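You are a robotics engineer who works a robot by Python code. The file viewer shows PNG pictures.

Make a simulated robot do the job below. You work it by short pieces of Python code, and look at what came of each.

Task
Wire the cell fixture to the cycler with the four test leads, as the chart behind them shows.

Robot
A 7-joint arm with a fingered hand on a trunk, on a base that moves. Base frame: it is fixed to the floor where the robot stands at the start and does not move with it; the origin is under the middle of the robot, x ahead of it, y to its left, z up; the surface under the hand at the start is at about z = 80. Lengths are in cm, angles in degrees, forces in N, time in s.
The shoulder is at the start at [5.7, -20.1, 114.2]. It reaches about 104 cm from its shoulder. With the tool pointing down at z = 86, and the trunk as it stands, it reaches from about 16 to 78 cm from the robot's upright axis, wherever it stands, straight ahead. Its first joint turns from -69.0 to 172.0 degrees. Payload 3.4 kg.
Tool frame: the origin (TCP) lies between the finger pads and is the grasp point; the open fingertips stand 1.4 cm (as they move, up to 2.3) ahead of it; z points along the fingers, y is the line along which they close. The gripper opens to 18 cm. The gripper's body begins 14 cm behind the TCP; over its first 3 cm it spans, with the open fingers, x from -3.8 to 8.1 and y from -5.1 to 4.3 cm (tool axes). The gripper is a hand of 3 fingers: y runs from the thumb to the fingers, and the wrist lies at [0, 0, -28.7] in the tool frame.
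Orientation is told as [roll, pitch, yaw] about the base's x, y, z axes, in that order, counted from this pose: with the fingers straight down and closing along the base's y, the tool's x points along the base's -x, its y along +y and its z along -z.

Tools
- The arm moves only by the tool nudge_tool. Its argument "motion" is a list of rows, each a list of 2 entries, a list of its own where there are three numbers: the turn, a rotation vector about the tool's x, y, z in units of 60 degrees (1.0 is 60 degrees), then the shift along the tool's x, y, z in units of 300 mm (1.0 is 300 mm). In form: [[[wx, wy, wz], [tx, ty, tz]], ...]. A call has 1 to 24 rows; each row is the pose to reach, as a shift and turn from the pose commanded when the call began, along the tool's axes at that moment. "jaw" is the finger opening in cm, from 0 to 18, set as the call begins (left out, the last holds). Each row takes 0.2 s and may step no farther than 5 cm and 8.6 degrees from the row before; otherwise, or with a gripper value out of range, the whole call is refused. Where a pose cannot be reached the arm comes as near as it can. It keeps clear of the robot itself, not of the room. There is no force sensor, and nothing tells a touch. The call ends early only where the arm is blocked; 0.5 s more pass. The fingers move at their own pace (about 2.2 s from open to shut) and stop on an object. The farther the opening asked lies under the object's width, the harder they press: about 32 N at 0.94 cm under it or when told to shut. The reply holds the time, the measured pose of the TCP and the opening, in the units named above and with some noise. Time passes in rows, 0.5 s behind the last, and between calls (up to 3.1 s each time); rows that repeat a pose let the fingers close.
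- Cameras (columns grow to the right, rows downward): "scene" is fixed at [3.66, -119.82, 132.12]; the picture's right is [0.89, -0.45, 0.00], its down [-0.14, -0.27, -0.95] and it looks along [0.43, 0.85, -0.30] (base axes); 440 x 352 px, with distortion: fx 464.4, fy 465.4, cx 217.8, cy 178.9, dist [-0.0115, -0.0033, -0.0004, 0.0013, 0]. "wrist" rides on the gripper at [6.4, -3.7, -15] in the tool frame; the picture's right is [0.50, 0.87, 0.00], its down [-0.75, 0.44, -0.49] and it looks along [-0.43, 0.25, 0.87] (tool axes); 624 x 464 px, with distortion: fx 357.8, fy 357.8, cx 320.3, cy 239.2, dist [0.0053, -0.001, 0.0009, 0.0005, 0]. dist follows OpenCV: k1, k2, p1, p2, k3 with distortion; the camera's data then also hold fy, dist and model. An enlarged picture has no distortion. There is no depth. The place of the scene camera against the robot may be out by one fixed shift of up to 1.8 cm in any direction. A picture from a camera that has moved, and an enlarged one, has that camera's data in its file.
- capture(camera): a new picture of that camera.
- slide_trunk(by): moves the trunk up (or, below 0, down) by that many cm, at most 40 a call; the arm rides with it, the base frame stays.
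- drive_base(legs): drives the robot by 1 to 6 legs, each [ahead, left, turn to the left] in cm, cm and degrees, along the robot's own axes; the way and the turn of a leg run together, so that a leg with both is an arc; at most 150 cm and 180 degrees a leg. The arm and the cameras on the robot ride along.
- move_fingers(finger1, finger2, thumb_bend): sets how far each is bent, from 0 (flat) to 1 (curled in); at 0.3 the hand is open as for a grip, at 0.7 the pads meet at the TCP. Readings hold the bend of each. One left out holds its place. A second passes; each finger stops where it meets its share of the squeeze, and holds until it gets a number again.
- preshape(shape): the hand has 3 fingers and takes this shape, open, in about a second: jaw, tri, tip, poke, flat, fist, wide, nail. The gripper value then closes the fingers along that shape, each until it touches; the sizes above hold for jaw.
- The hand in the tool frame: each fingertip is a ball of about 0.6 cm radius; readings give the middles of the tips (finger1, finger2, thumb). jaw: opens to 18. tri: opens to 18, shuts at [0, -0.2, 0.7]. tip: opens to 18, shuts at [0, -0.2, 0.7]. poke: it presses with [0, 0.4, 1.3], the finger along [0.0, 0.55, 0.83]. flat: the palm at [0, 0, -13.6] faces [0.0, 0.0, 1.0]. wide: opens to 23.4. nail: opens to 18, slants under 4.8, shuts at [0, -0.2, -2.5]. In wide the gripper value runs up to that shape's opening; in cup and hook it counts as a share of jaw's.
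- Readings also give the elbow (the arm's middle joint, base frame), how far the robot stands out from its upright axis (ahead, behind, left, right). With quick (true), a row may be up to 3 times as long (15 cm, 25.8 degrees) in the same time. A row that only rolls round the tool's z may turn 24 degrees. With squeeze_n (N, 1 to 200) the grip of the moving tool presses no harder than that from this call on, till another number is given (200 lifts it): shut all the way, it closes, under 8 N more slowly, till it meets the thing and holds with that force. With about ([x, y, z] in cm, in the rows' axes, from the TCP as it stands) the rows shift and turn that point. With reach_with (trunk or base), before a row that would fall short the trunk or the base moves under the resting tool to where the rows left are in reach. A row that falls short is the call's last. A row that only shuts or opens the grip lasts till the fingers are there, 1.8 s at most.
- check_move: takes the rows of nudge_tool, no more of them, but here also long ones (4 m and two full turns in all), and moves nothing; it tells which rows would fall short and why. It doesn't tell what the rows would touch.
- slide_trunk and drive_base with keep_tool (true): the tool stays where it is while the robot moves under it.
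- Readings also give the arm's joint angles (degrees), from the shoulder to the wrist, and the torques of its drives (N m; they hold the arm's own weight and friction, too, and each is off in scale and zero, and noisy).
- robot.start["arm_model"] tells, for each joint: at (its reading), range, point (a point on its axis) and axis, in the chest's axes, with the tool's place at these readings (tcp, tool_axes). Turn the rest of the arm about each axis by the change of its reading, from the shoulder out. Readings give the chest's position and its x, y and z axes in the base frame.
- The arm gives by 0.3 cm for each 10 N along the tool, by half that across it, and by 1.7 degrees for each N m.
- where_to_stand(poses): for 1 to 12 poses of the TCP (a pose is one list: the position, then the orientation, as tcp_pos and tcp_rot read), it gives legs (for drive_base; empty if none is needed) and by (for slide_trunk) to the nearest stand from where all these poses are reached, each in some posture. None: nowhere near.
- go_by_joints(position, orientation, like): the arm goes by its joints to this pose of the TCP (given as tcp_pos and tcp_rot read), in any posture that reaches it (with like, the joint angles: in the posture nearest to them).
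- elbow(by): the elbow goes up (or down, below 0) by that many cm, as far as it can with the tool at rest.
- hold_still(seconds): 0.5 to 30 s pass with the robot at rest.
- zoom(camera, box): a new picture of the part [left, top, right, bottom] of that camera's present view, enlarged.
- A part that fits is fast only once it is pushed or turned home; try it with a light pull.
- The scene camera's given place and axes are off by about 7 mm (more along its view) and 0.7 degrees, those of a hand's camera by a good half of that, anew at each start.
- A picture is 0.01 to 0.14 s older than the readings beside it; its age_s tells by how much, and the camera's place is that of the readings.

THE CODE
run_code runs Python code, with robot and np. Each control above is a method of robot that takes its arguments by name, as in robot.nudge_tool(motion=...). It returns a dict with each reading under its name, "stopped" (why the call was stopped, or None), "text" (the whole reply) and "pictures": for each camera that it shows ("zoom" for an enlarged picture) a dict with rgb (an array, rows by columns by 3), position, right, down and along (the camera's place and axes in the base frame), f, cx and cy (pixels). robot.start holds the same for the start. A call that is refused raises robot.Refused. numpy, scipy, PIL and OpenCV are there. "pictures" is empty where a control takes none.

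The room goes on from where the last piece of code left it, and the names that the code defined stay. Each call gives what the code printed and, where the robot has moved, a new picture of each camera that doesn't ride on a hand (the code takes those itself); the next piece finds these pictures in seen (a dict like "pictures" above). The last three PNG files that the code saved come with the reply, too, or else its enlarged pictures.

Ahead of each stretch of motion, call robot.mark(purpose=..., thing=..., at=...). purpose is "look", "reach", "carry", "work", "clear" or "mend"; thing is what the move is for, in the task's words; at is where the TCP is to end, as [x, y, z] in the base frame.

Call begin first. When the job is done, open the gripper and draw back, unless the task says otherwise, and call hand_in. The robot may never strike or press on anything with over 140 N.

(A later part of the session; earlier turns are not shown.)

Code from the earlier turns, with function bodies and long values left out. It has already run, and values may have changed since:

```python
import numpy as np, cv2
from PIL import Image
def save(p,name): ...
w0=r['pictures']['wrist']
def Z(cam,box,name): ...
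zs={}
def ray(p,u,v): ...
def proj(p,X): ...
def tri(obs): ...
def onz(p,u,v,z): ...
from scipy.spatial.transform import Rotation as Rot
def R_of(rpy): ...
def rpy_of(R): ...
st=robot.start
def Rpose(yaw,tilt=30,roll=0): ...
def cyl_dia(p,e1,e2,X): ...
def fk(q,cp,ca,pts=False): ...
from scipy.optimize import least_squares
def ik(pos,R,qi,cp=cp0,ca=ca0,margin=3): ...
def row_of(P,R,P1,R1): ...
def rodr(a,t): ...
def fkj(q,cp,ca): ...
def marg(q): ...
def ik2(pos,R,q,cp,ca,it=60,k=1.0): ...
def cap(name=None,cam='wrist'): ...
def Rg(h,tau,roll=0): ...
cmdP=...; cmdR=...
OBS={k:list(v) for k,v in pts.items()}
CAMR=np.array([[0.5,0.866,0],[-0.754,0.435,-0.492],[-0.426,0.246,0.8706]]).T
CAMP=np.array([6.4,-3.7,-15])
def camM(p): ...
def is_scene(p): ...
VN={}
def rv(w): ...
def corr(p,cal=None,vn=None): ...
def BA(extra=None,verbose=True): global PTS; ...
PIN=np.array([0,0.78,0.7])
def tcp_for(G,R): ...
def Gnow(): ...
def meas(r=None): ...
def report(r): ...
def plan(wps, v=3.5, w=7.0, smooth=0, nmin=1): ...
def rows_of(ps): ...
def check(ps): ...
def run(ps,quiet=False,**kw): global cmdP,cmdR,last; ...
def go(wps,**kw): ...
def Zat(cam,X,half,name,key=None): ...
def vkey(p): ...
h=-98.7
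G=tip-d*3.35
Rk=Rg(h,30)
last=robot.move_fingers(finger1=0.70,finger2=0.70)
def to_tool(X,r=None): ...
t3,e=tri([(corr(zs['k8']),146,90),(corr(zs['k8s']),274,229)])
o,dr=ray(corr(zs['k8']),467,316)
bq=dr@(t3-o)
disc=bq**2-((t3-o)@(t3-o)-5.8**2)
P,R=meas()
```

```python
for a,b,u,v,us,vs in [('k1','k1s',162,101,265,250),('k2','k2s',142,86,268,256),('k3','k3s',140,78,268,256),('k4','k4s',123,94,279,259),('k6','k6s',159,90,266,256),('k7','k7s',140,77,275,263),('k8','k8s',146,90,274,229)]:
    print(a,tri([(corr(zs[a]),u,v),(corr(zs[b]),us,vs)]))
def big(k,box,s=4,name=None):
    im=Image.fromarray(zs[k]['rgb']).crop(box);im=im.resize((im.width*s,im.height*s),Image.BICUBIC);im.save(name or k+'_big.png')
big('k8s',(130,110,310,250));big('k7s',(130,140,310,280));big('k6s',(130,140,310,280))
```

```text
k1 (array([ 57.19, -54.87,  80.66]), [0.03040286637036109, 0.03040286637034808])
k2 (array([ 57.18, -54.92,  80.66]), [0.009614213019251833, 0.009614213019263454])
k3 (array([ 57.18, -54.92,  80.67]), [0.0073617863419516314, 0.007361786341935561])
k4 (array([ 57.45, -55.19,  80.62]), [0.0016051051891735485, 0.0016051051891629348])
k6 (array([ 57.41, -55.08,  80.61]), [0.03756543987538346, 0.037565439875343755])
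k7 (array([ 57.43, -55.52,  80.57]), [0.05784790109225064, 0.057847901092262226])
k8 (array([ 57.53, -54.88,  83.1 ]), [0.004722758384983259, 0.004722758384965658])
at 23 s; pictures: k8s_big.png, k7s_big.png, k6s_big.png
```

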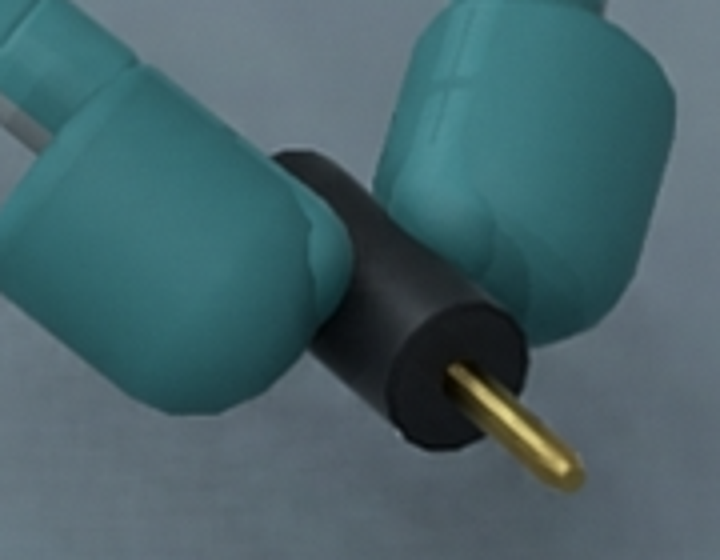

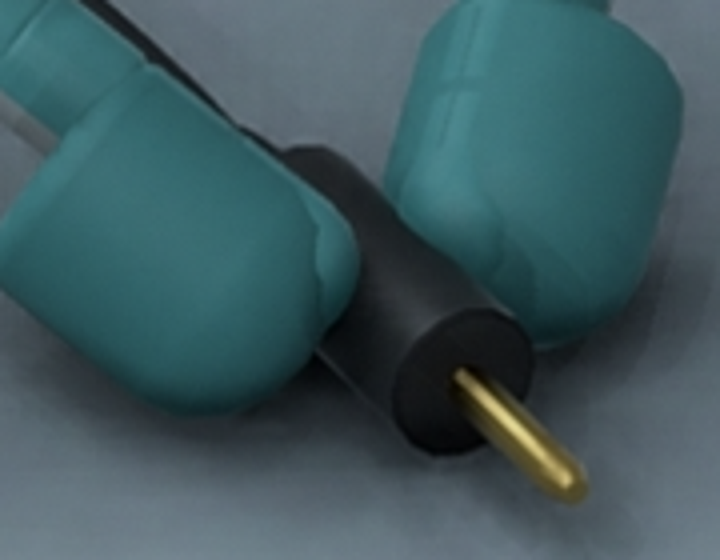

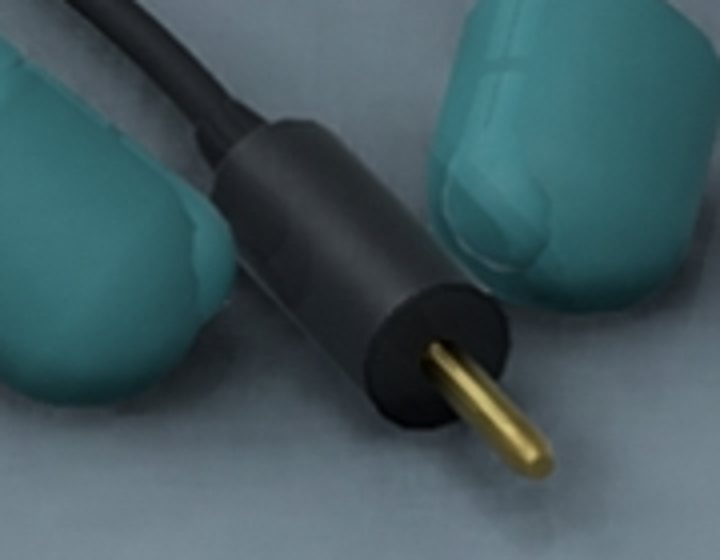

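```python
def hd(h,p=0): return np.array([np.cos(np.radians(h))*np.cos(np.radians(p)),np.sin(np.radians(h))*np.cos(np.radians(p)),np.sin(np.radians(p))])
a=onz(corr(zs['k7']),140,77,80.6);b=onz(corr(zs['k7']),457,307,80.6);hp=np.degrees(np.arctan2(*(a-b)[1::-1]));print('plug heading',hp)
u=PTS['f1']-PTS['f4'];HF=np.degrees(np.arctan2(u[1],u[0]))-90;u=PTS['I+']-PTS['V-'];HC=np.degrees(np.arctan2(u[1],u[0]))-90;print(HF,HC)
tipT=to_tool(t3)
Rs=Rg(HF-(hp-h),30)
def G_for_tip(X,R,tipT): return X-R@tipT+R@PIN
Gs=G_for_tip(PTS['f2']-hd(HF)*2.5,Rs,tipT);print(Gs)
robot.mark(purpose='carry',thing='black lead, right plug, to fixture socket 2',at=tcp_for(Gs,Rs).tolist())
go([([57,-42,86],Rg(-70,30)),([57.5,-27,87],Rg(-35,30)),([61,-14,86.8],Rs),(Gs,Rs)],v=3.5,w=7.5,smooth=1.0)
p=Zat('wrist',Gnow()+hd(HF)*2,120,'k9')
p=Zat('scene',Gnow()+hd(HF)*2,37,'k9s')
print(proj(corr(zs['k9']),PTS['f2']),proj(corr(zs['k9s']),PTS['f2']))
```

```text
plug heading -96.2894789972048
-10.187958254826171 -4.941104744890097
[ 66.29 -12.8   86.21]
t 26.5 stop None G [ 66.15 -12.63  86.33] err [-0.14  0.17  0.12] rot [ 0.12  0.08 -0.  ] 
  tips [[1.11, 0.37, 0.91], [-0.67, 0.61, 0.85]] bend [0.68, 0.69, 0.0] 
  q [78.4, 50.9, -84.4, 96.0, -125.8, 70.8, 63.1] tq [21.58, 3.65, 11.2, 1.61, 0.34, -0.12, 0.03]
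[176.97 117.49] [303.48 181.61]
at 27 s; pictures: scene, k9.png, k9s.png
```

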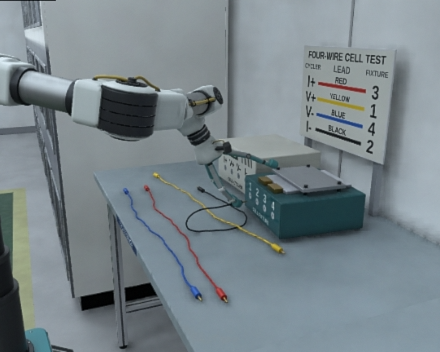

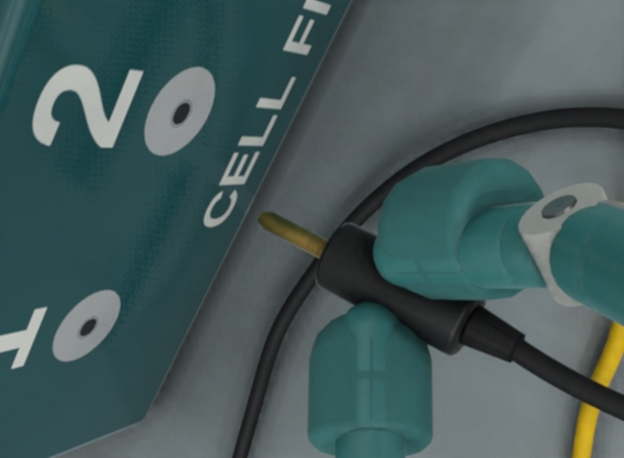

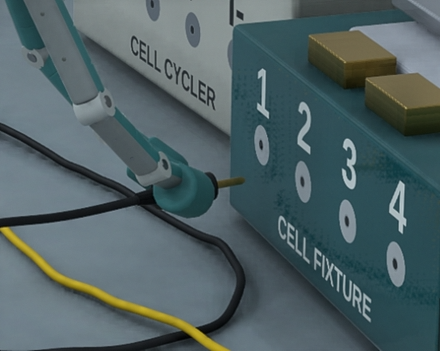

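```python
OBS['f2']+=[('k9',181.5,113),('k9s',303,182)];OBS['f1']+=[('k9',87,326),('k9s',262,145)];OBS['f3']+=[('k9s',347,221)];OBS['f4']+=[('k9s',396,264)]
BA(verbose=False)
for k in ['f1','f2','f3','f4','blackRtip']: print(k,PTS[k])
def fit_plug(pt,edges=(),x0=None,verbose=True,cs=None):
    # pt: (view,u,v,s) with s distance from the pin tip; edges: (view,u,v,radius)
    cs=cs or {a:corr(zs[a]) for a in {x[0] for x in list(pt)+list(edges)}}
    def f(x):
        d=hd(x[3],x[4]);r=[]
        for a,u,v,s in pt:
            o,dr=ray(cs[a],u,v)
            if s is None:
                n=np.cross(dr,d);n/=np.linalg.norm(n);r.append((x[:3]-o)@n)
            else:
                X=x[:3]-d*s;r+=list(np.cross(X-o,dr)*(1 if s==0 else 0.6))
        for a,u,v,rad in edges:
            o,dr=ray(cs[a],u,v);n=np.cross(dr,d);n/=np.linalg.norm(n);r.append(abs((x[:3]-o)@n)-rad)
        return np.array(r)
    if x0 is None:
        P,R=meas();hh=np.degrees(np.arctan2(R[1,2],R[0,2]));x0=np.r_[P+R@PIN+hd(hh)*3.4,hh,0]
    s=least_squares(f,x0,x_scale=[1,1,1,20,20])
    if verbose: print('tip',s.x[:3],'heading %.1f pitch %.1f'%tuple(s.x[3:]),'rms %.3f'%np.sqrt(np.mean(s.fun**2)))
    return s.x
x=fit_plug([('k9',261,217,0),('k9',517,348,5.8),('k9s',244,180,0),('k9s',217,184.5,1.8),('k9s',148,197,None)],[('k9',322,291,.65),('k9',450,353,.65),('k9',355,225,.65)])
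P,R=meas()
for f in last['fingertips'][:2]:
    X=P+R@np.array(f);dd=hd(*x[3:]);s_=(x[:3]-X)@dd;print(X,'along',s_,'off',X-(x[:3]-dd*s_))
big('k9s',(130,140,320,250))
```

```text
ball w4b [ 5.75 -0.24]
  ball h4 [0.57 7.28]
  ball k1 [-3.44 -1.73]
cal {'w': array([-0.23,  0.28,  0.63, -0.11,  0.26, -0.15]), 's': array([ 1.18,  0.34,  0.9 , -0.11,  0.26,  0.21])} sd [0.07 0.06 0.14 0.09 0.12 0.11 0.29 0.29 0.3  0.12 0.14 0.18] cost 30.426934989797314
f1 [73.3  -8.51 85.5 ]
f2 [ 72.32 -13.94  85.5 ]
f3 [ 71.35 -19.36  85.5 ]
f4 [ 70.37 -24.79  85.5 ]
blackRtip [ 57.21 -54.95  80.57]
tip [ 69.79 -12.7   85.62] heading -0.7 pitch -0.4 rms 0.044
[ 66.36 -13.81  86.35] along 3.426009131815408 off [-0.01 -1.16  0.71]
[ 66.51 -12.02  86.29] along 3.292363706522988 off [0.01 0.63 0.65]
at 27 s; pictures: k9s_big.png
```

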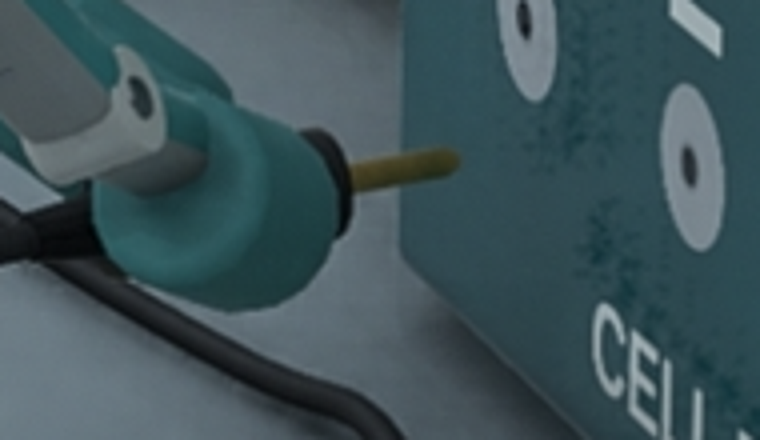

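```python
def overlay(k,x=None,pts_=(),s=1,box=None,name=None,balls=True,gain=1.6):
    p=corr(zs[k]);im=np.clip(p['rgb'].astype(float)*gain,0,255).astype(np.uint8)
    if box is None: box=(0,0,im.shape[1],im.shape[0])
    im=cv2.resize(im[box[1]:box[3],box[0]:box[2]],None,fx=s,fy=s,interpolation=cv2.INTER_CUBIC).copy()
    def pp(X):
        q=(proj(p,X)-box[:2]+0.5)*s-0.5;return tuple(int(round(a*16)) for a in q)
    if x is not None:
        d=hd(*x[3:]);e1=np.cross(d,[0,0,1]);e1/=np.linalg.norm(e1);e2=np.cross(d,e1)
        cv2.line(im,pp(x[:3]+d*3),pp(x[:3]),(255,0,255),1,cv2.LINE_AA,4)
        for s_,r_ in [(0,.12),(1.8,.65),(4.8,.65),(5.8,.25)]:
            c=[pp(x[:3]-d*s_+r_*(e1*np.cos(t)+e2*np.sin(t))) for t in np.linspace(0,6.283,24)]
            cv2.polylines(im,[np.array(c,np.int32)],True,(255,255,0),1,cv2.LINE_AA,4)
    if balls:
        P,R=meas()
        for f in last['fingertips'][:2]:
            X=P+R@np.array(f);cv2.circle(im,pp(X),int(16*s*p['f']*0.63/((X-p['position'])@p['along'])),(255,0,0),1,cv2.LINE_AA,4)
    for X in pts_: cv2.circle(im,pp(X),32,(0,255,0),1,cv2.LINE_AA,4)
    Image.fromarray(im).save(name or k+'_o.png')
p=Zat('wrist',x[:3]-hd(0)*2,80,'k10')
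overlay('k10',x,[PTS['f2']]);overlay('k9s',x,[PTS['f2']],4,(130,140,320,250))
print(VN[vkey(zs['k9'])],vkey(zs['k9']),vkey(zs['k10']))
```

```text
[-0.01  0.01 -0.   -0.01 -0.01 -0.01] (np.float64(60.81), np.float64(-17.89), np.float64(102.05)) (np.float64(60.79), np.float64(-17.9), np.float64(102.04))
at 27 s; pictures: k10.png, k10_o.png, k9s_o.png
```

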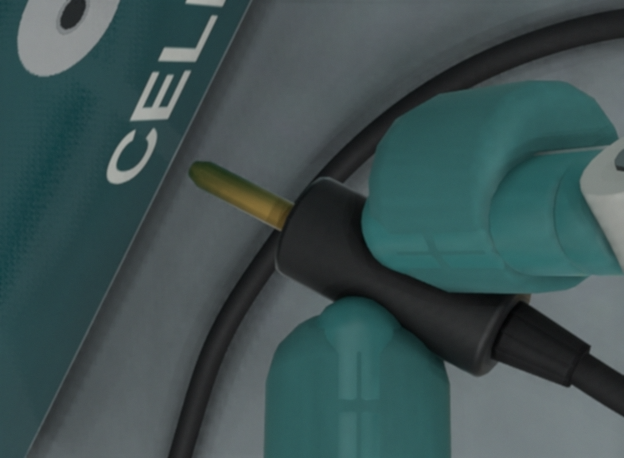

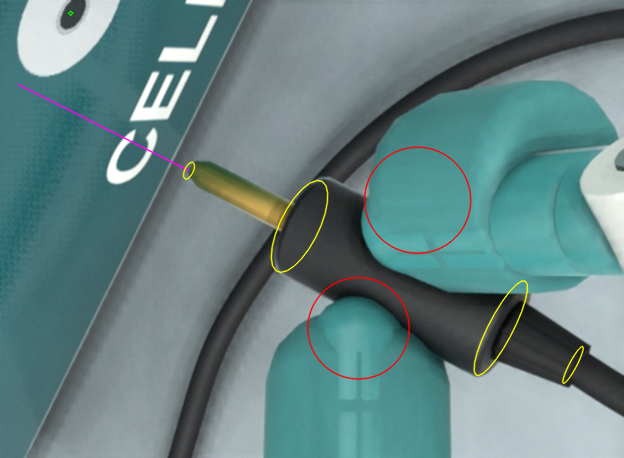

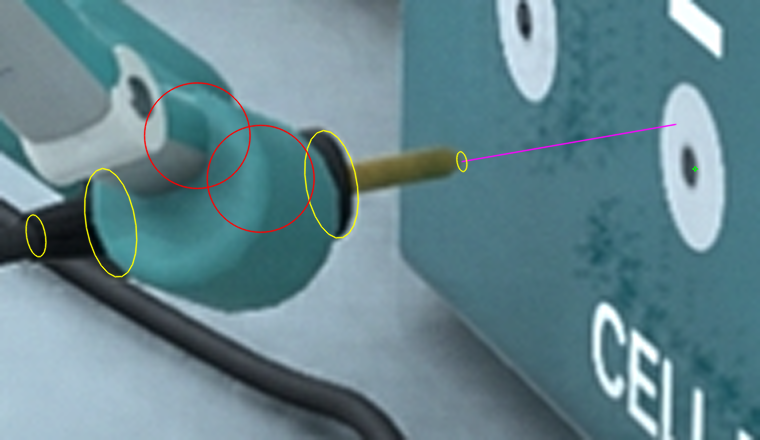

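```python
def frame(h,p): 
    return Rot.from_euler('z',h,degrees=True).as_matrix()@Rot.from_euler('y',-p,degrees=True).as_matrix()
def align_target(x,S,H,gap,kp=1.0,kh=1.0,use_meas=True):
    # pose (G,R) that brings the fitted plug x to gap before socket S along heading H
    dR=frame(x[3]+(H-x[3])*kh,x[4]*(1-kp))@frame(x[3],x[4]).T
    tgt=S-hd(H)*gap
    G0=Gnow()
    if use_meas:
        P,R=meas();G0=P+R@PIN
    return tgt+dR@(G0-x[:3]),dR@cmdR
u=PTS['f1']-PTS['f4'];HF=np.degrees(np.arctan2(u[1],u[0]))-90;print(HF)
Gt,Rt_=align_target(x,PTS['f2'],HF,0.7)
go([(Gt,Rt_)],v=1.0,w=3)
def look2(S,H,n,back=2.0,hw=85):
    Zat('wrist',S-hd(H)*back,hw,n);Zat('scene',S-hd(H)*back,37,n+'s')
    q=proj(corr(zs[n+'s']),S-hd(H)*back);box=(int(q[0]-95),int(q[1]-55),int(q[0]+95),int(q[1]+55))
    overlay(n+'s',None,[S],4,box,n+'s.png',balls=False,gain=1.4);overlay(n,None,[S],1,None,n+'.png',balls=False,gain=1.4)
    zs[n+'s']['box']=box
    print('box',box,'S wrist',proj(corr(zs[n]),S),'S scene big',(proj(corr(zs[n+'s']),S)-box[:2]+.5)*4-.5)
def sb(n,u,v):
    b=zs[n]['box'];return ((u+.5)/4-.5+b[0],(v+.5)/4-.5+b[1])
look2(PTS['f2'],HF,'k11',3.0,100)
```

```text
-10.181168134441862
t 28.5 stop None G [ 68.05 -13.2   86.24] err [-0.   -0.05  0.05] rot [-0.13 -0.12 -0.15] 
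  tips [[1.11, 0.37, 0.91], [-0.67, 0.61, 0.85]] bend [0.68, 0.69, 0.0] 
  q [80.1, 46.7, -85.4, 91.3, -127.5, 75.0, 71.7] tq [23.18, 2.25, 10.81, 1.43, 0.29, 0.06, -0.03]
box (126, 121, 316, 231) S wrist [167.48 155.99] S scene big [615.92 196.02]
at 29 s; pictures: scene, k11s.png, k11.png
```

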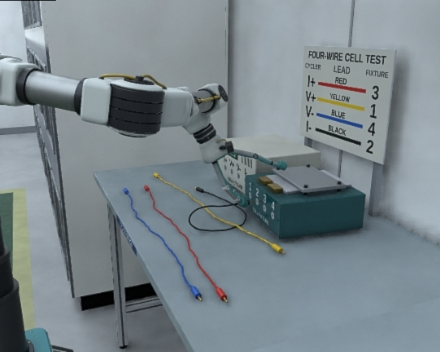

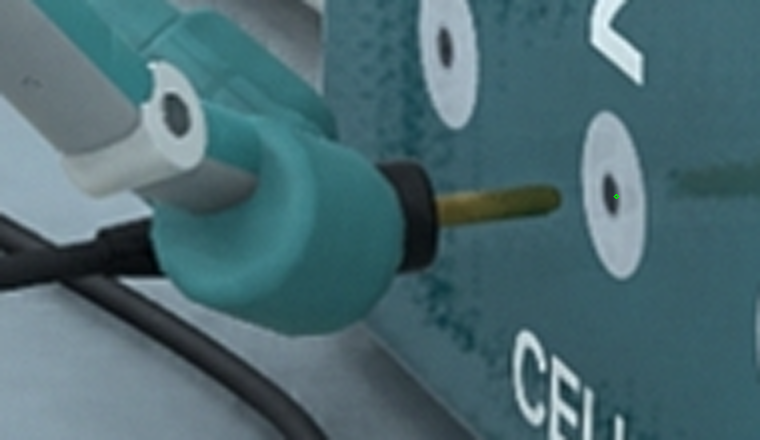

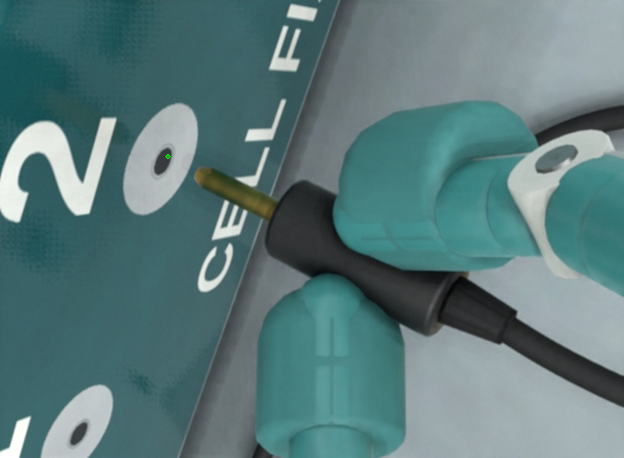

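```python
def rel(x,S,H):
    d=hd(H);l=np.cross([0,0,1],d);e=x[:3]-S
    print('gap %.2f left %.2f up %.2f  dyaw %.1f pitch %.1f'%(-e@d,e@l,e[2],x[3]-H,x[4]))
S,e=tri([(corr(zs['k11']),162.5,161),(corr(zs['k11s']),*sb('k11s',611,196))]);print(S,e)
x=fit_plug([('k11',197,174,0),('k11',508,327,5.8),('k11s',*sb('k11s',561,197),0),('k11s',*sb('k11s',438,210),None),('k11s',*sb('k11s',100,252),None)],[('k11',270,256,.65),('k11',425,334,.65),('k11',304,181,.65)])
rel(x,S,HF)
overlay('k11',x,[S],balls=False);overlay('k11s',x,[S],4,zs['k11s']['box'],balls=False)
```

```text
[ 72.38 -13.81  85.47] [0.042203040473018816, 0.042203040473037384]
tip [ 71.63 -13.79  85.57] heading -10.1 pitch 0.6 rms 0.014
gap 0.74 left -0.11 up 0.10  dyaw 0.1 pitch 0.6
at 29 s; pictures: k11_o.png, k11s_o.png
```

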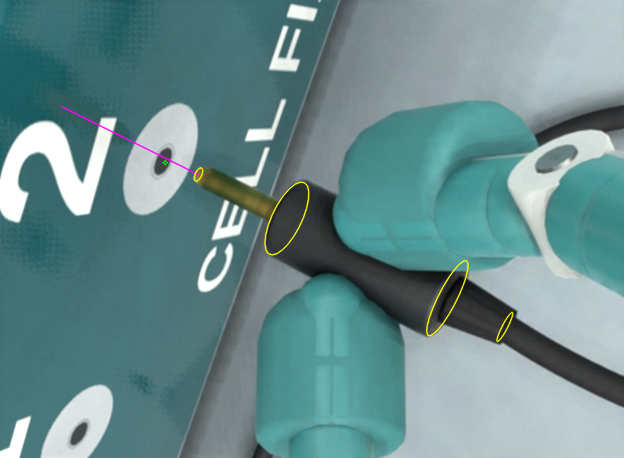

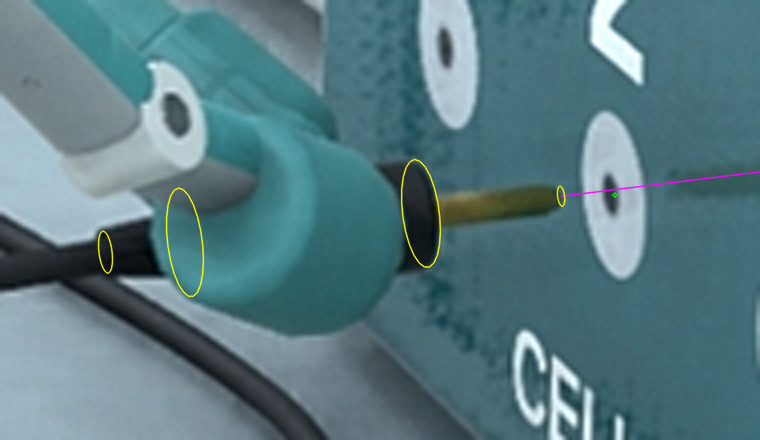

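```python
robot.mark(purpose='work',thing='black lead, right plug, into fixture socket 2',at=(cmdP+hd(HF)*2.6).tolist())
g1,_=align_target(x,S,HF,0.35,0,0,False);g2,_=align_target(x,S,HF,-0.8,0,0,False)
go([(g1,cmdR),(g2,cmdR)],v=0.35)
look2(S,HF,'k12',2.0,100)
```

```text
t 30.6 stop None G [ 69.49 -13.39  86.28] err [-0.08 -0.08  0.19] rot [ 0.04  0.03 -0.05] 
  tips [[1.13, 0.46, 0.93], [-0.56, 0.76, 0.7]] bend [0.67, 0.69, 0.0] 
  q [80.1, 45.5, -85.0, 88.0, -126.8, 74.1, 69.6] tq [24.61, 1.84, 11.42, 0.88, -0.15, -0.65, -0.05]
box (127, 124, 317, 234) S wrist [213.06 179.78] S scene big [539.52 206.93]
at 31 s; pictures: scene, k12s.png, k12.png
```

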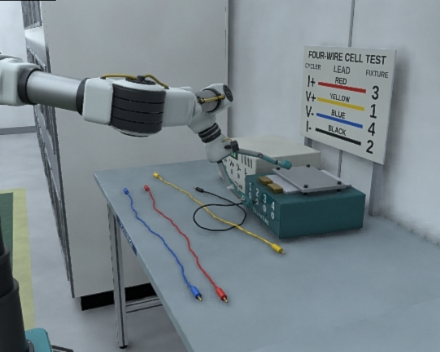

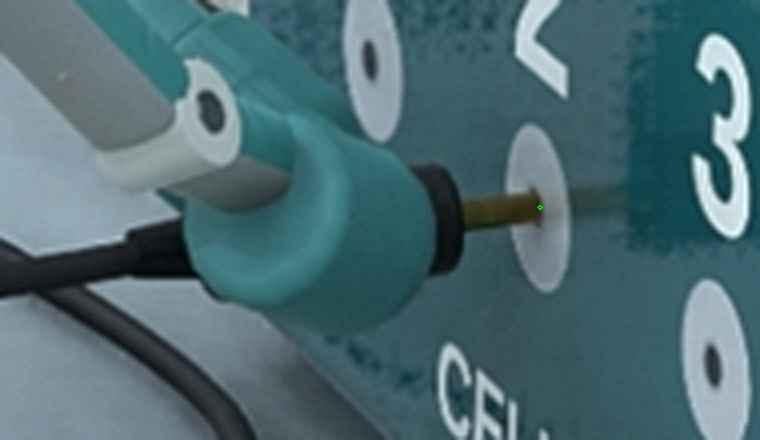

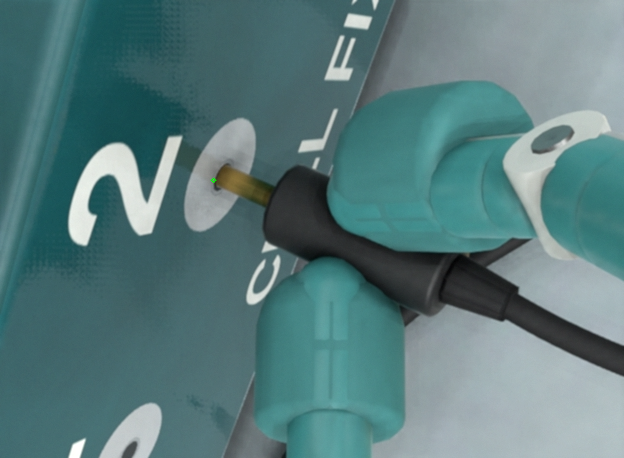

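```python
go([(Gnow()+hd(HF)*1.45+[0,0,-0.1],cmdR)],v=0.35)
look2(S,HF,'k13',2.0,100)
```

```text
t 32.5 stop None G [ 71.04 -13.37  86.17] err [0.03 0.2  0.18] rot [ 0.   -0.06 -0.05] 
  tips [[-0.19, -0.09, 0.49], [-0.65, 0.88, 0.8]] bend [0.73, 0.68, 0.0] 
  q [80.0, 44.0, -84.7, 84.6, -126.6, 73.0, 67.8] tq [23.77, 3.75, 10.48, 1.61, 0.08, 0.18, 0.04]
box (127, 124, 317, 234) S wrist [203.8  183.98] S scene big [539.52 206.93]
at 33 s; pictures: scene, k13s.png, k13.png
```

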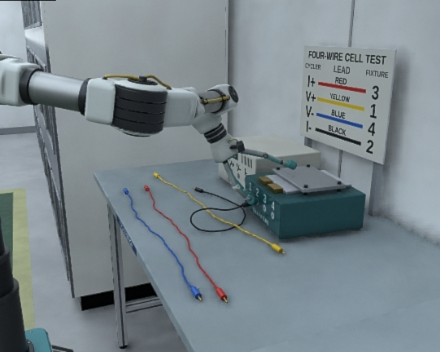

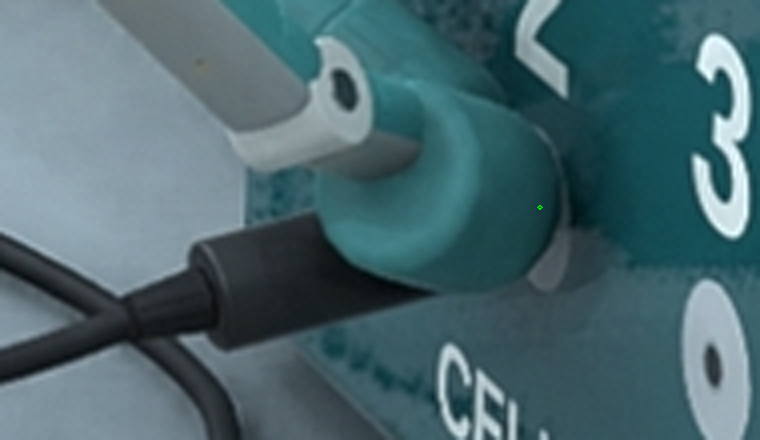

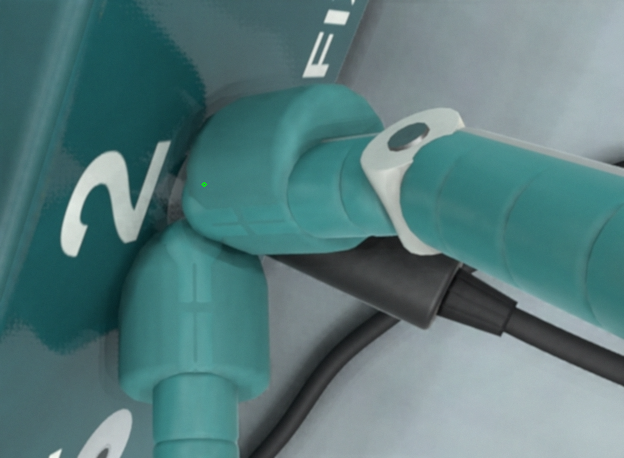

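```python
xs=fit_plug([('k13',509,319,5.8),('k13s',*sb('k13s',130,319),5.8),('k13s',*sb('k13s',205,297),4.8)],[('k13',278,261,.65),('k13',422,328,.65),('k13s',*sb('k13s',232,349),.65),('k13s',*sb('k13s',430,296),.65),('k13s',*sb('k13s',205,240),.65),('k13s',*sb('k13s',315,211),.65)],x0=np.r_[S,HF,10])
rel(xs,S,HF)
overlay('k13',xs,[S],balls=True);overlay('k13s',xs,[S],4,zs['k13s']['box'],balls=True)
```

```text
tip [ 72.88 -13.91  85.51] heading -10.2 pitch 8.6 rms 0.013
gap -0.51 left -0.01 up 0.04  dyaw -0.0 pitch 8.6
at 33 s; pictures: k13_o.png, k13s_o.png
```

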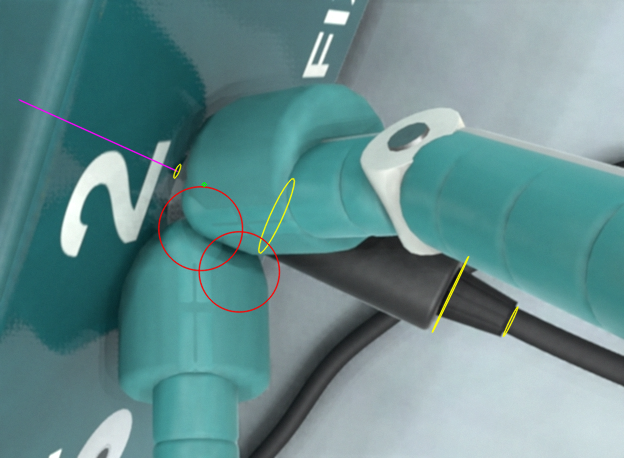

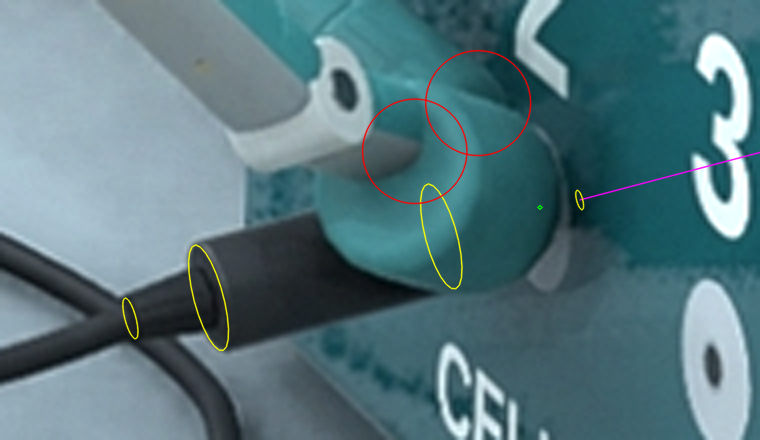

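```python
print(robot.check_move(motion=[[[0,0,0],[0,0,0]]])['text'])
Rs=Rg(HF,30)
Gr=xs[:3]-hd(*xs[3:])*3.7+[0,0,-0.12]
robot.mark(purpose='mend',thing='black lead, right plug, in fixture socket 2',at=tcp_for(Gr,Rs).tolist())
go([(Gnow()+[0,0,0.6]-hd(HF)*0.2,cmdR),(Gr+[0,0,2.4],Rs)],v=0.8,w=4)
last=robot.move_fingers(finger1=0.625,finger2=0.625);report(last)
go([(Gr,Rs)],v=0.8)
look2(S,HF,'k14',2.5,100)
overlay('k14',xs,[S],balls=True);overlay('k14s',xs,[S],4,zs['k14s']['box'],balls=True)
```

```text
every row is in reach
fingertips at the last pose, as now bent (base frame): [[71.0, -14.2, 86.0], [71.6, -13.2, 86.2], [81.6, -17.9, 95.3]]
t 35.5 stop None G [ 69.14 -13.21  87.26] err [-0.14  0.05  0.03] rot [-0.12 -0.08 -0.02] 
  tips [[0.59, 0.31, 0.78], [-0.65, 0.31, 0.68]] bend [0.7, 0.7, 0.0] 
  q [80.1, 49.5, -84.3, 90.1, -122.8, 68.4, 56.2] tq [22.55, 3.49, 10.79, 1.26, 0.38, -0.02, 0.01]
t 36.4 stop None G [ 69.14 -13.23  87.26] err [-0.14  0.03  0.03] rot [-0.12 -0.08 -0.12] 
  tips [[2.12, 1.19, 0.71], [-2.06, 1.16, 0.77]] bend [0.62, 0.62, 0.0] 
  q [80.1, 49.5, -84.3, 90.1, -122.8, 68.4, 56.2] tq [23.19, 2.67, 11.05, 0.99, 0.42, -0.12, -0.03]
t 37.9 stop None G [ 69.27 -13.33  85.  ] err [-0.01 -0.07  0.17] rot [-0.12 -0.08 -0.12] 
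  tips [[2.12, 1.19, 0.71], [-2.06, 1.16, 0.77]] bend [0.62, 0.62, 0.0] 
  q [78.1, 49.0, -84.7, 89.0, -124.3, 66.4, 56.8] tq [22.56, 2.9, 10.99, 1.38, 0.28, -0.14, 0.06]
box (129, 125, 319, 235) S wrist [190.76 132.89] S scene big [579.18 202.9 ]
at 38 s; pictures: scene, k14.png, k14_o.png, k14s_o.png
```

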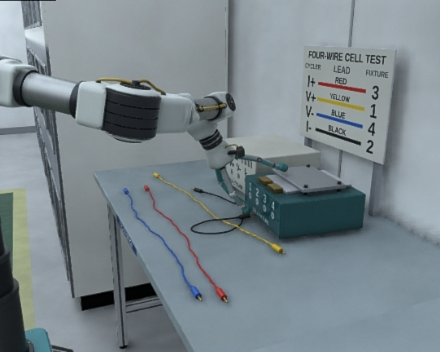

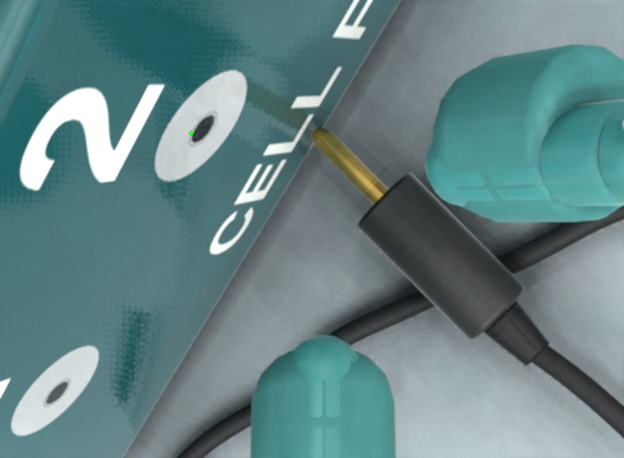

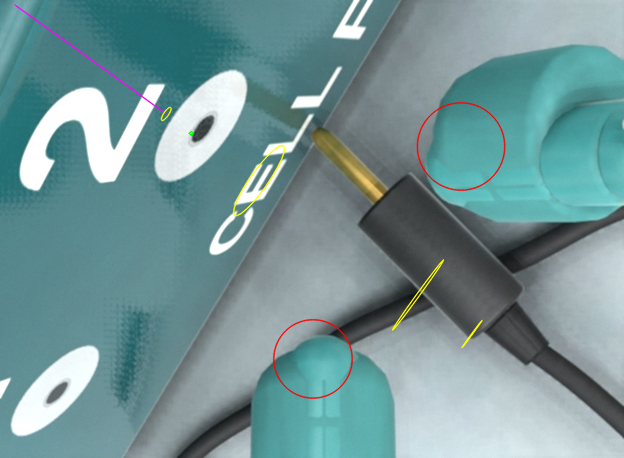

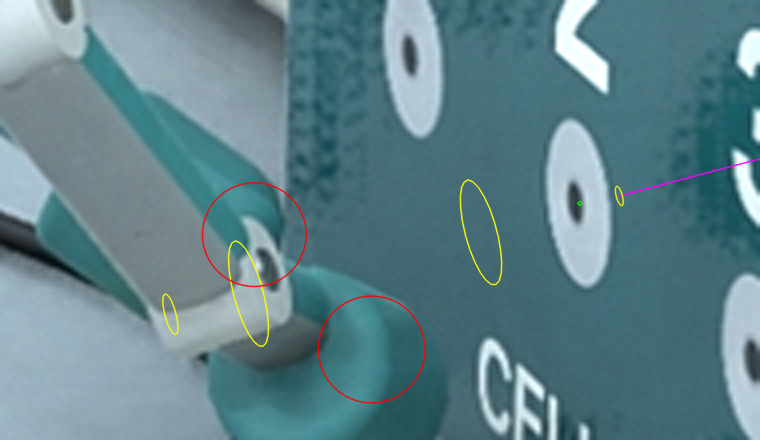

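```python
Rc0,tc0=camM(w0);P00=np.array(st['tcp_pos']);R00=R_of(st['tcp_rot'])
print(R00.T@Rc0,R00.T@(tc0-P00))
U,_,Vt=np.linalg.svd(CAMR);CAMR=U@Vt
def tool_of(p):
    Rc,tc=camM(p);R=Rc@CAMR.T;return tc-R@CAMP,R
for k in ['k9','k10','k11','k12','k13','k14']:
    P,R=tool_of(zs[k]);print(k,P+R@PIN,rpy_of(R))
print(rpy_of(cmdR))
Zat('wrist',np.array([68,-13.5,80.7]),85,'k15');Zat('scene',np.array([67,-13.5,82]),37,'k15s')
P,R=tool_of(zs['k15']);print(P+R@PIN)
w=cap('w5.png')
```

```text
[[ 0.5  -0.75 -0.43]
 [ 0.87  0.44  0.25]
 [ 0.   -0.49  0.87]] [  6.41  -3.7  -14.84]
k9 [ 66.11 -12.45  86.24] [-30.05  -0.24  77.42]
k10 [ 66.09 -12.45  86.24] [-30.07  -0.26  77.42]
k11 [ 68.   -12.97  86.31] [-30.34  -0.03  67.93]
k12 [ 69.29 -13.26  86.31] [-30.32  -0.16  67.92]
k13 [ 71.02 -13.37  86.16] [-30.44  -0.06  67.94]
k14 [ 69.12 -13.22  84.9 ] [-30.15  -0.03  79.84]
[-30.     0.    79.82]
[ 69.12 -13.22  84.9 ]
at 38 s; pictures: k15.png, k15s.png, w5.png
```

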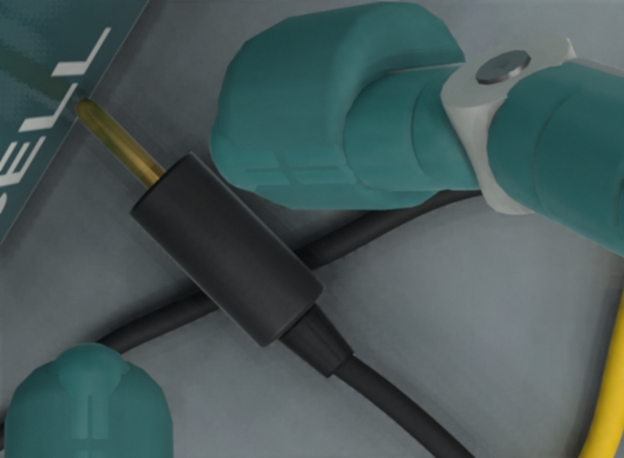

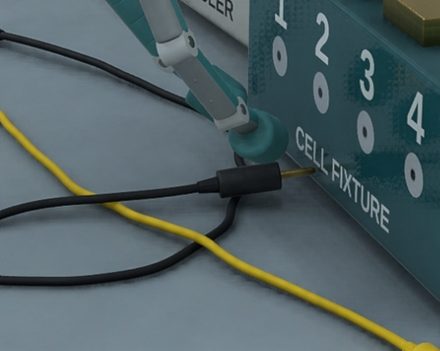

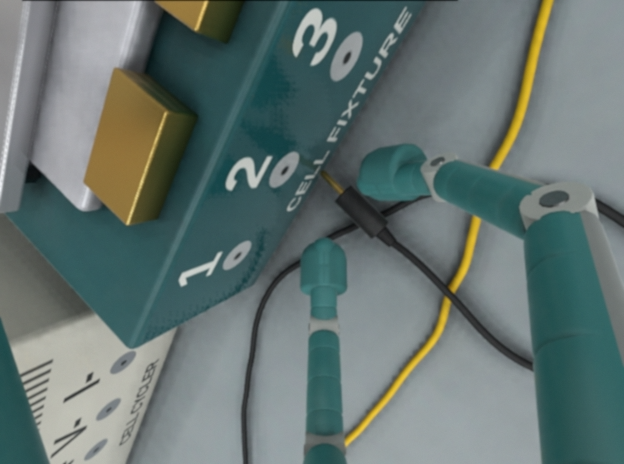

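```python
xs=fit_plug([('k15',80,103,0),('k15',343,366,5.8),('k15s',314,171,0),('k15s',198,187,5.8),('k15s',281,174,None)],[('k15',134,215,.65),('k15',256,343,.65),('k15',194,154,.65),('k15',321,287,.65)],x0=np.r_[71,-14,81,HF,0])
rel(xs,S,HF)
dd=hd(xs[3]);ll=np.cross([0,0,1],dd)
for uv in [(2,415),(105,345),(205,303),(305,258),(390,220),(478,192)]:
    X=onz(corr(zs['k15']),*uv,80.2);print('cable s %.2f left %.2f'%((xs[:3]-X)@dd,(X-xs[:3])@ll))
zs['w5']=w
df=hd(HF);lf=np.cross([0,0,1],df)
def fx(X): return np.round([(X-PTS['f2'])@df,(X-PTS['f2'])@lf,X[2]],2)
print('goldFR',fx(PTS['goldFR']),'bolt',fx(PTS['bolt']),'TR',fx(PTS['fixTR']))
X,e=tri([(corr(zs['w1a']),9,323),(corr(zs['sd']),190,147)]);print('plate corner',fx(X),e)
for uv in [(120,69),(162,101),(131,223),(85,180)]: print('gold',fx(onz(corr(w),*uv,91.55)))
print('plate L',fx(onz(corr(w),8,210,X[2])),fx(onz(corr(w),45,10,X[2])),'TL',fx(onz(corr(w),132,346,90.3)))
```

```text
tip [ 72.11 -13.81  81.47] heading -19.4 pitch 4.9 rms 0.021
gap 0.26 left -0.04 up -4.00  dyaw -9.2 pitch 4.9
cable s 2.33 left 5.69
cable s 2.79 left 3.16
cable s 3.50 left 1.26
cable s 4.12 left -0.53
cable s 4.61 left -1.93
cable s 5.21 left -3.16
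goldFR [ 1.47 -8.3  91.56] bolt [  8.98 -11.48  93.06] TR [  0.14 -15.57  90.3 ]
plate corner [  7.52 -12.76  92.26] [0.030614169907577427, 0.030614169907567625]
gold [ 4.03 -1.5  91.55]
gold [ 1.92 -1.58 91.55]
gold [ 1.43  3.08 91.55]
gold [ 4.23  3.15 91.55]
plate L [ 7.2   6.8  92.26] [ 7.04 -1.74 92.26] TL [ 0.11  9.88 90.3 ]
at 38 s; pictures: none, as the robot has not moved
```

```python
def pose_now(k):
    P1,R1=meas();P2,R2=tool_of(zs[k]);G1=P1+R1@PIN;G2=P2+R2@PIN
    print('G read',G1,'G pic',G2,'G cmd',Gnow());return (G1+G2+Gnow())/3
Rs=Rg(xs[3],46);Gr=xs[:3]-hd(*xs[3:])*3.35;Gr[2]=81.27;print(Gr)
robot.mark(purpose='mend',thing='black lead, right plug',at=tcp_for(Gr,Rs).tolist())
last=robot.move_fingers(finger1=0.642,finger2=0.642)
go([(Gr+[0,0,2.2],Rs),(Gr,Rs)],v=0.9,w=5)
Zat('wrist',Gr,85,'k16');Zat('scene',Gr+[0,0,0.5],37,'k16s');pose_now('k16')
overlay('k16',xs);overlay('k16s',xs,[],4,(125,125,315,235))
```

```text
[ 68.96 -12.7   81.27]
t 40.8 stop None G [ 68.97 -12.82  81.39] err [ 0.   -0.12  0.12] rot [-0.03 -0.09 -0.27] 
  tips [[1.69, 0.99, 0.7], [-1.68, 1.0, 0.65]] bend [0.64, 0.64, 0.0] 
  q [72.3, 46.2, -88.1, 98.9, -152.7, 71.3, 85.7] tq [21.65, 4.14, 10.5, 2.19, 0.03, 0.0, 0.05]
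G read [ 68.97 -12.82  81.39] G pic [ 68.82 -12.55  81.63] G cmd [ 68.96 -12.7   81.27]
at 41 s; pictures: scene, k16s.png, k16_o.png, k16s_o.png
```

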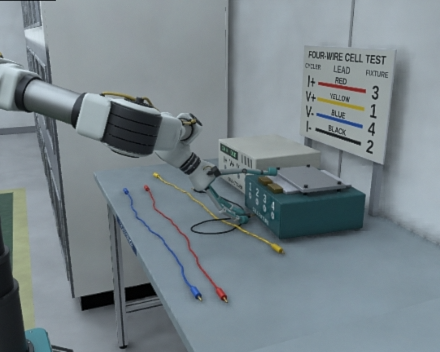

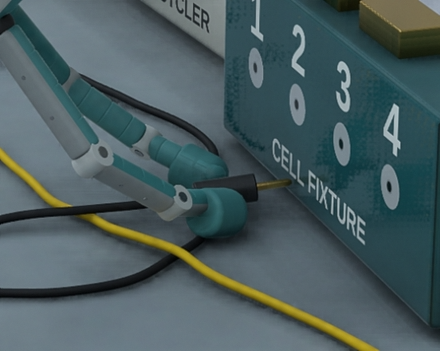

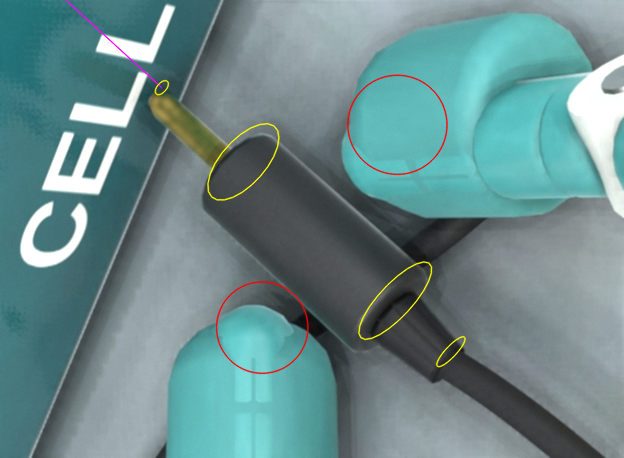

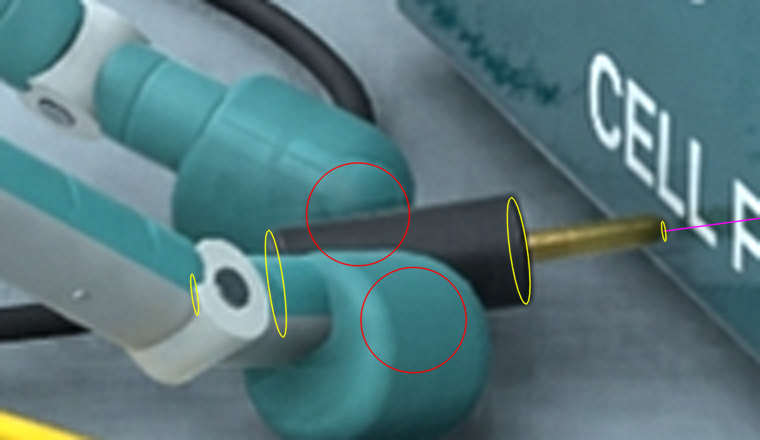

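```python
go([(Gnow()+[0,0,-0.18],Rs)],v=0.9)
last=robot.move_fingers(finger1=0.70,finger2=0.70);report(last)
Zat('wrist',Gr,85,'k17');Zat('scene',Gr+[0,0,0.5],37,'k17s');pose_now('k17')
overlay('k17',xs);overlay('k17s',xs,[],4,(125,125,315,235))
```

```text
t 41.3 stop None G [ 68.87 -12.68  81.36] err [-0.09  0.02  0.27] rot [-0.19  0.07 -0.17] 
  tips [[1.69, 0.99, 0.7], [-1.68, 1.0, 0.65]] bend [0.64, 0.64, 0.0] 
  q [72.0, 46.0, -88.1, 98.7, -152.9, 71.3, 85.9] tq [21.69, 3.33, 10.12, 2.05, -0.04, -0.03, 0.05]
t 42.3 stop None G [ 68.84 -12.53  81.33] err [-0.12  0.17  0.24] rot [ 0.07  0.19 -0.07] 
  tips [[1.07, 0.39, 0.96], [-0.96, 0.3, 0.97]] bend [0.67, 0.68, 0.0] 
  q [72.0, 46.0, -88.1, 98.9, -152.8, 71.3, 85.9] tq [24.21, 5.09, 11.52, 0.77, -1.05, 0.05, -0.09]
G read [ 68.84 -12.53  81.33] G pic [ 68.76 -12.51  81.09] G cmd [ 68.96 -12.7   81.09]
at 42 s; pictures: scene, k17s.png, k17_o.png, k17s_o.png
```

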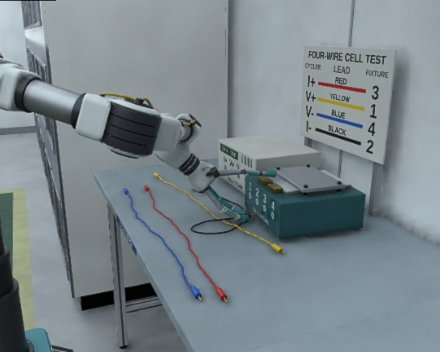

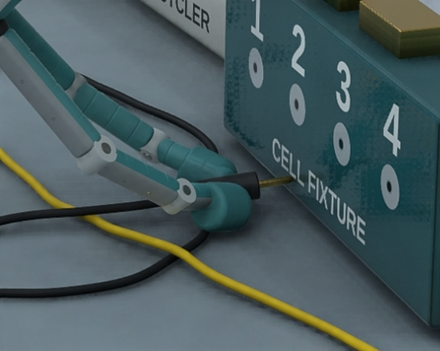

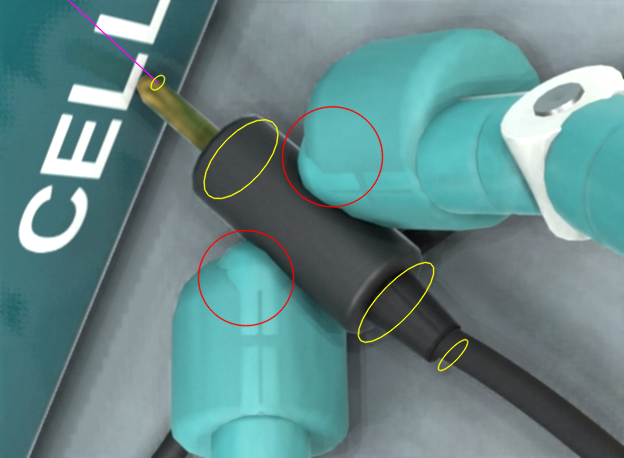

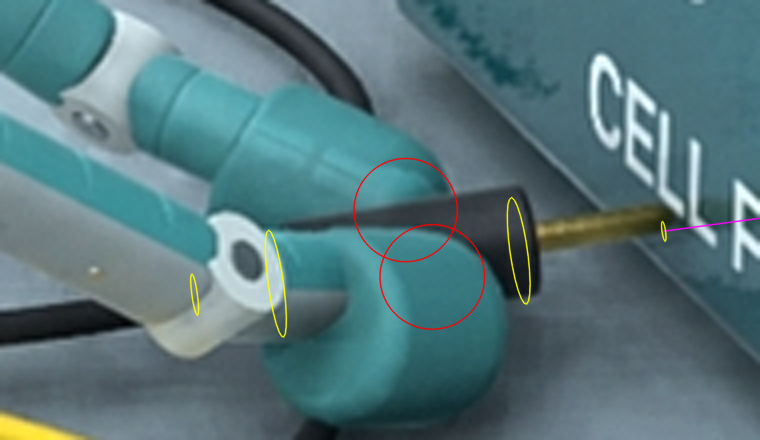

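```python
xs2=xs.copy();xs2[:3]+=hd(xs[3])*0.3+[0,0,0.1]
Gt,Rt_=align_target(xs2,S,HF,0.9,kp=0.6)
robot.mark(purpose='carry',thing='black lead, right plug, to fixture socket 2',at=tcp_for(Gt,Rt_).tolist())
go([(Gnow()-hd(HF)*0.9+[0,0,0.6],cmdR),(Gt,Rt_)],v=1.0,w=4,smooth=0.4)
look2(S,HF,'k18',3.0,100)
```

```text
t 43.9 stop None G [ 67.72 -12.78  85.65] err [-0.05  0.09  0.22] rot [-0.15 -0.29 -0.32] 
  tips [[0.67, 0.47, 0.8], [-0.54, 0.12, 0.71]] bend [0.69, 0.71, 0.0] 
  q [76.8, 52.8, -88.2, 103.5, -143.5, 65.2, 74.1] tq [21.17, 4.21, 11.24, 1.94, 0.19, -0.09, -0.02]
box (125, 123, 315, 233) S wrist [202.92 127.19] S scene big [614.71 199.36]
at 44 s; pictures: scene, k18s.png, k18.png
```

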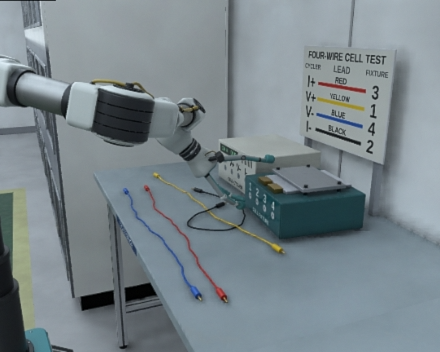

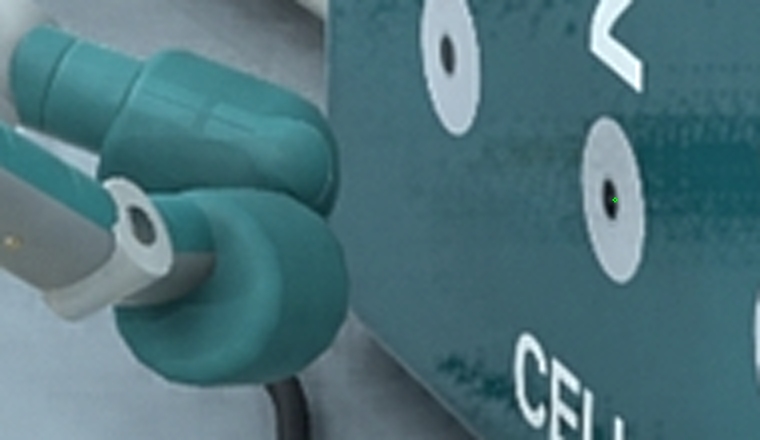

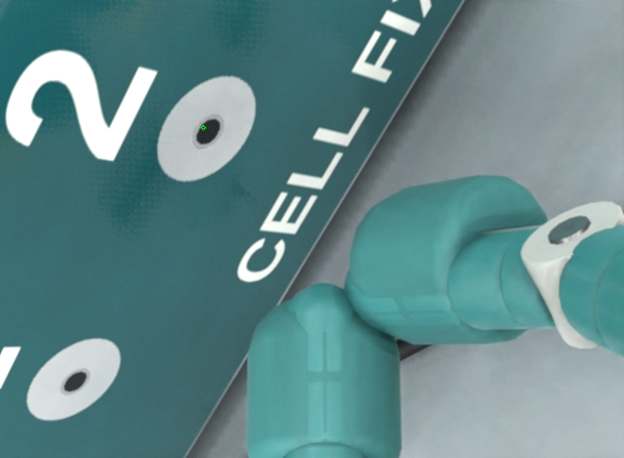

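```python
zs['w6']=cap('w6.png')
zs['s6']=Z('scene',[175,170,275,245],'s6.png')
zs['s6b']=Z('scene',[110,150,320,320],'s6b.png')
```

```text
at 44 s; pictures: w6.png, s6.png, s6b.png
```

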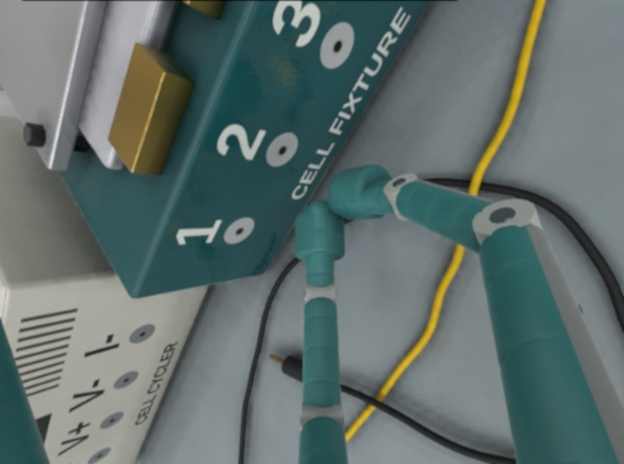

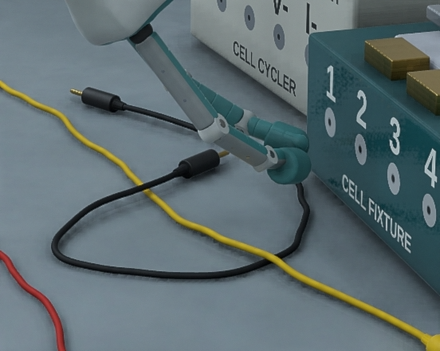

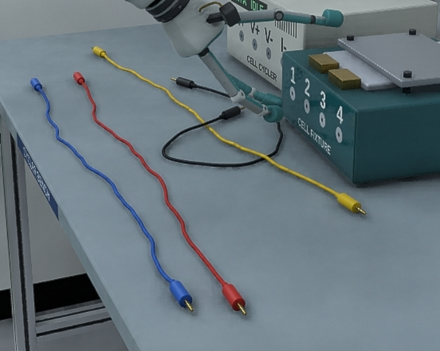

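```python
zs['w6a']=Z('wrist',[250,320,370,410],'w6a.png')
zs['w6b']=Z('wrist',[20,280,220,464],'w6b.png')
zs['s6c']=Z('scene',[187,178,247,222],'s6c.png')
```

```text
at 44 s; pictures: w6a.png, w6b.png, s6c.png
```

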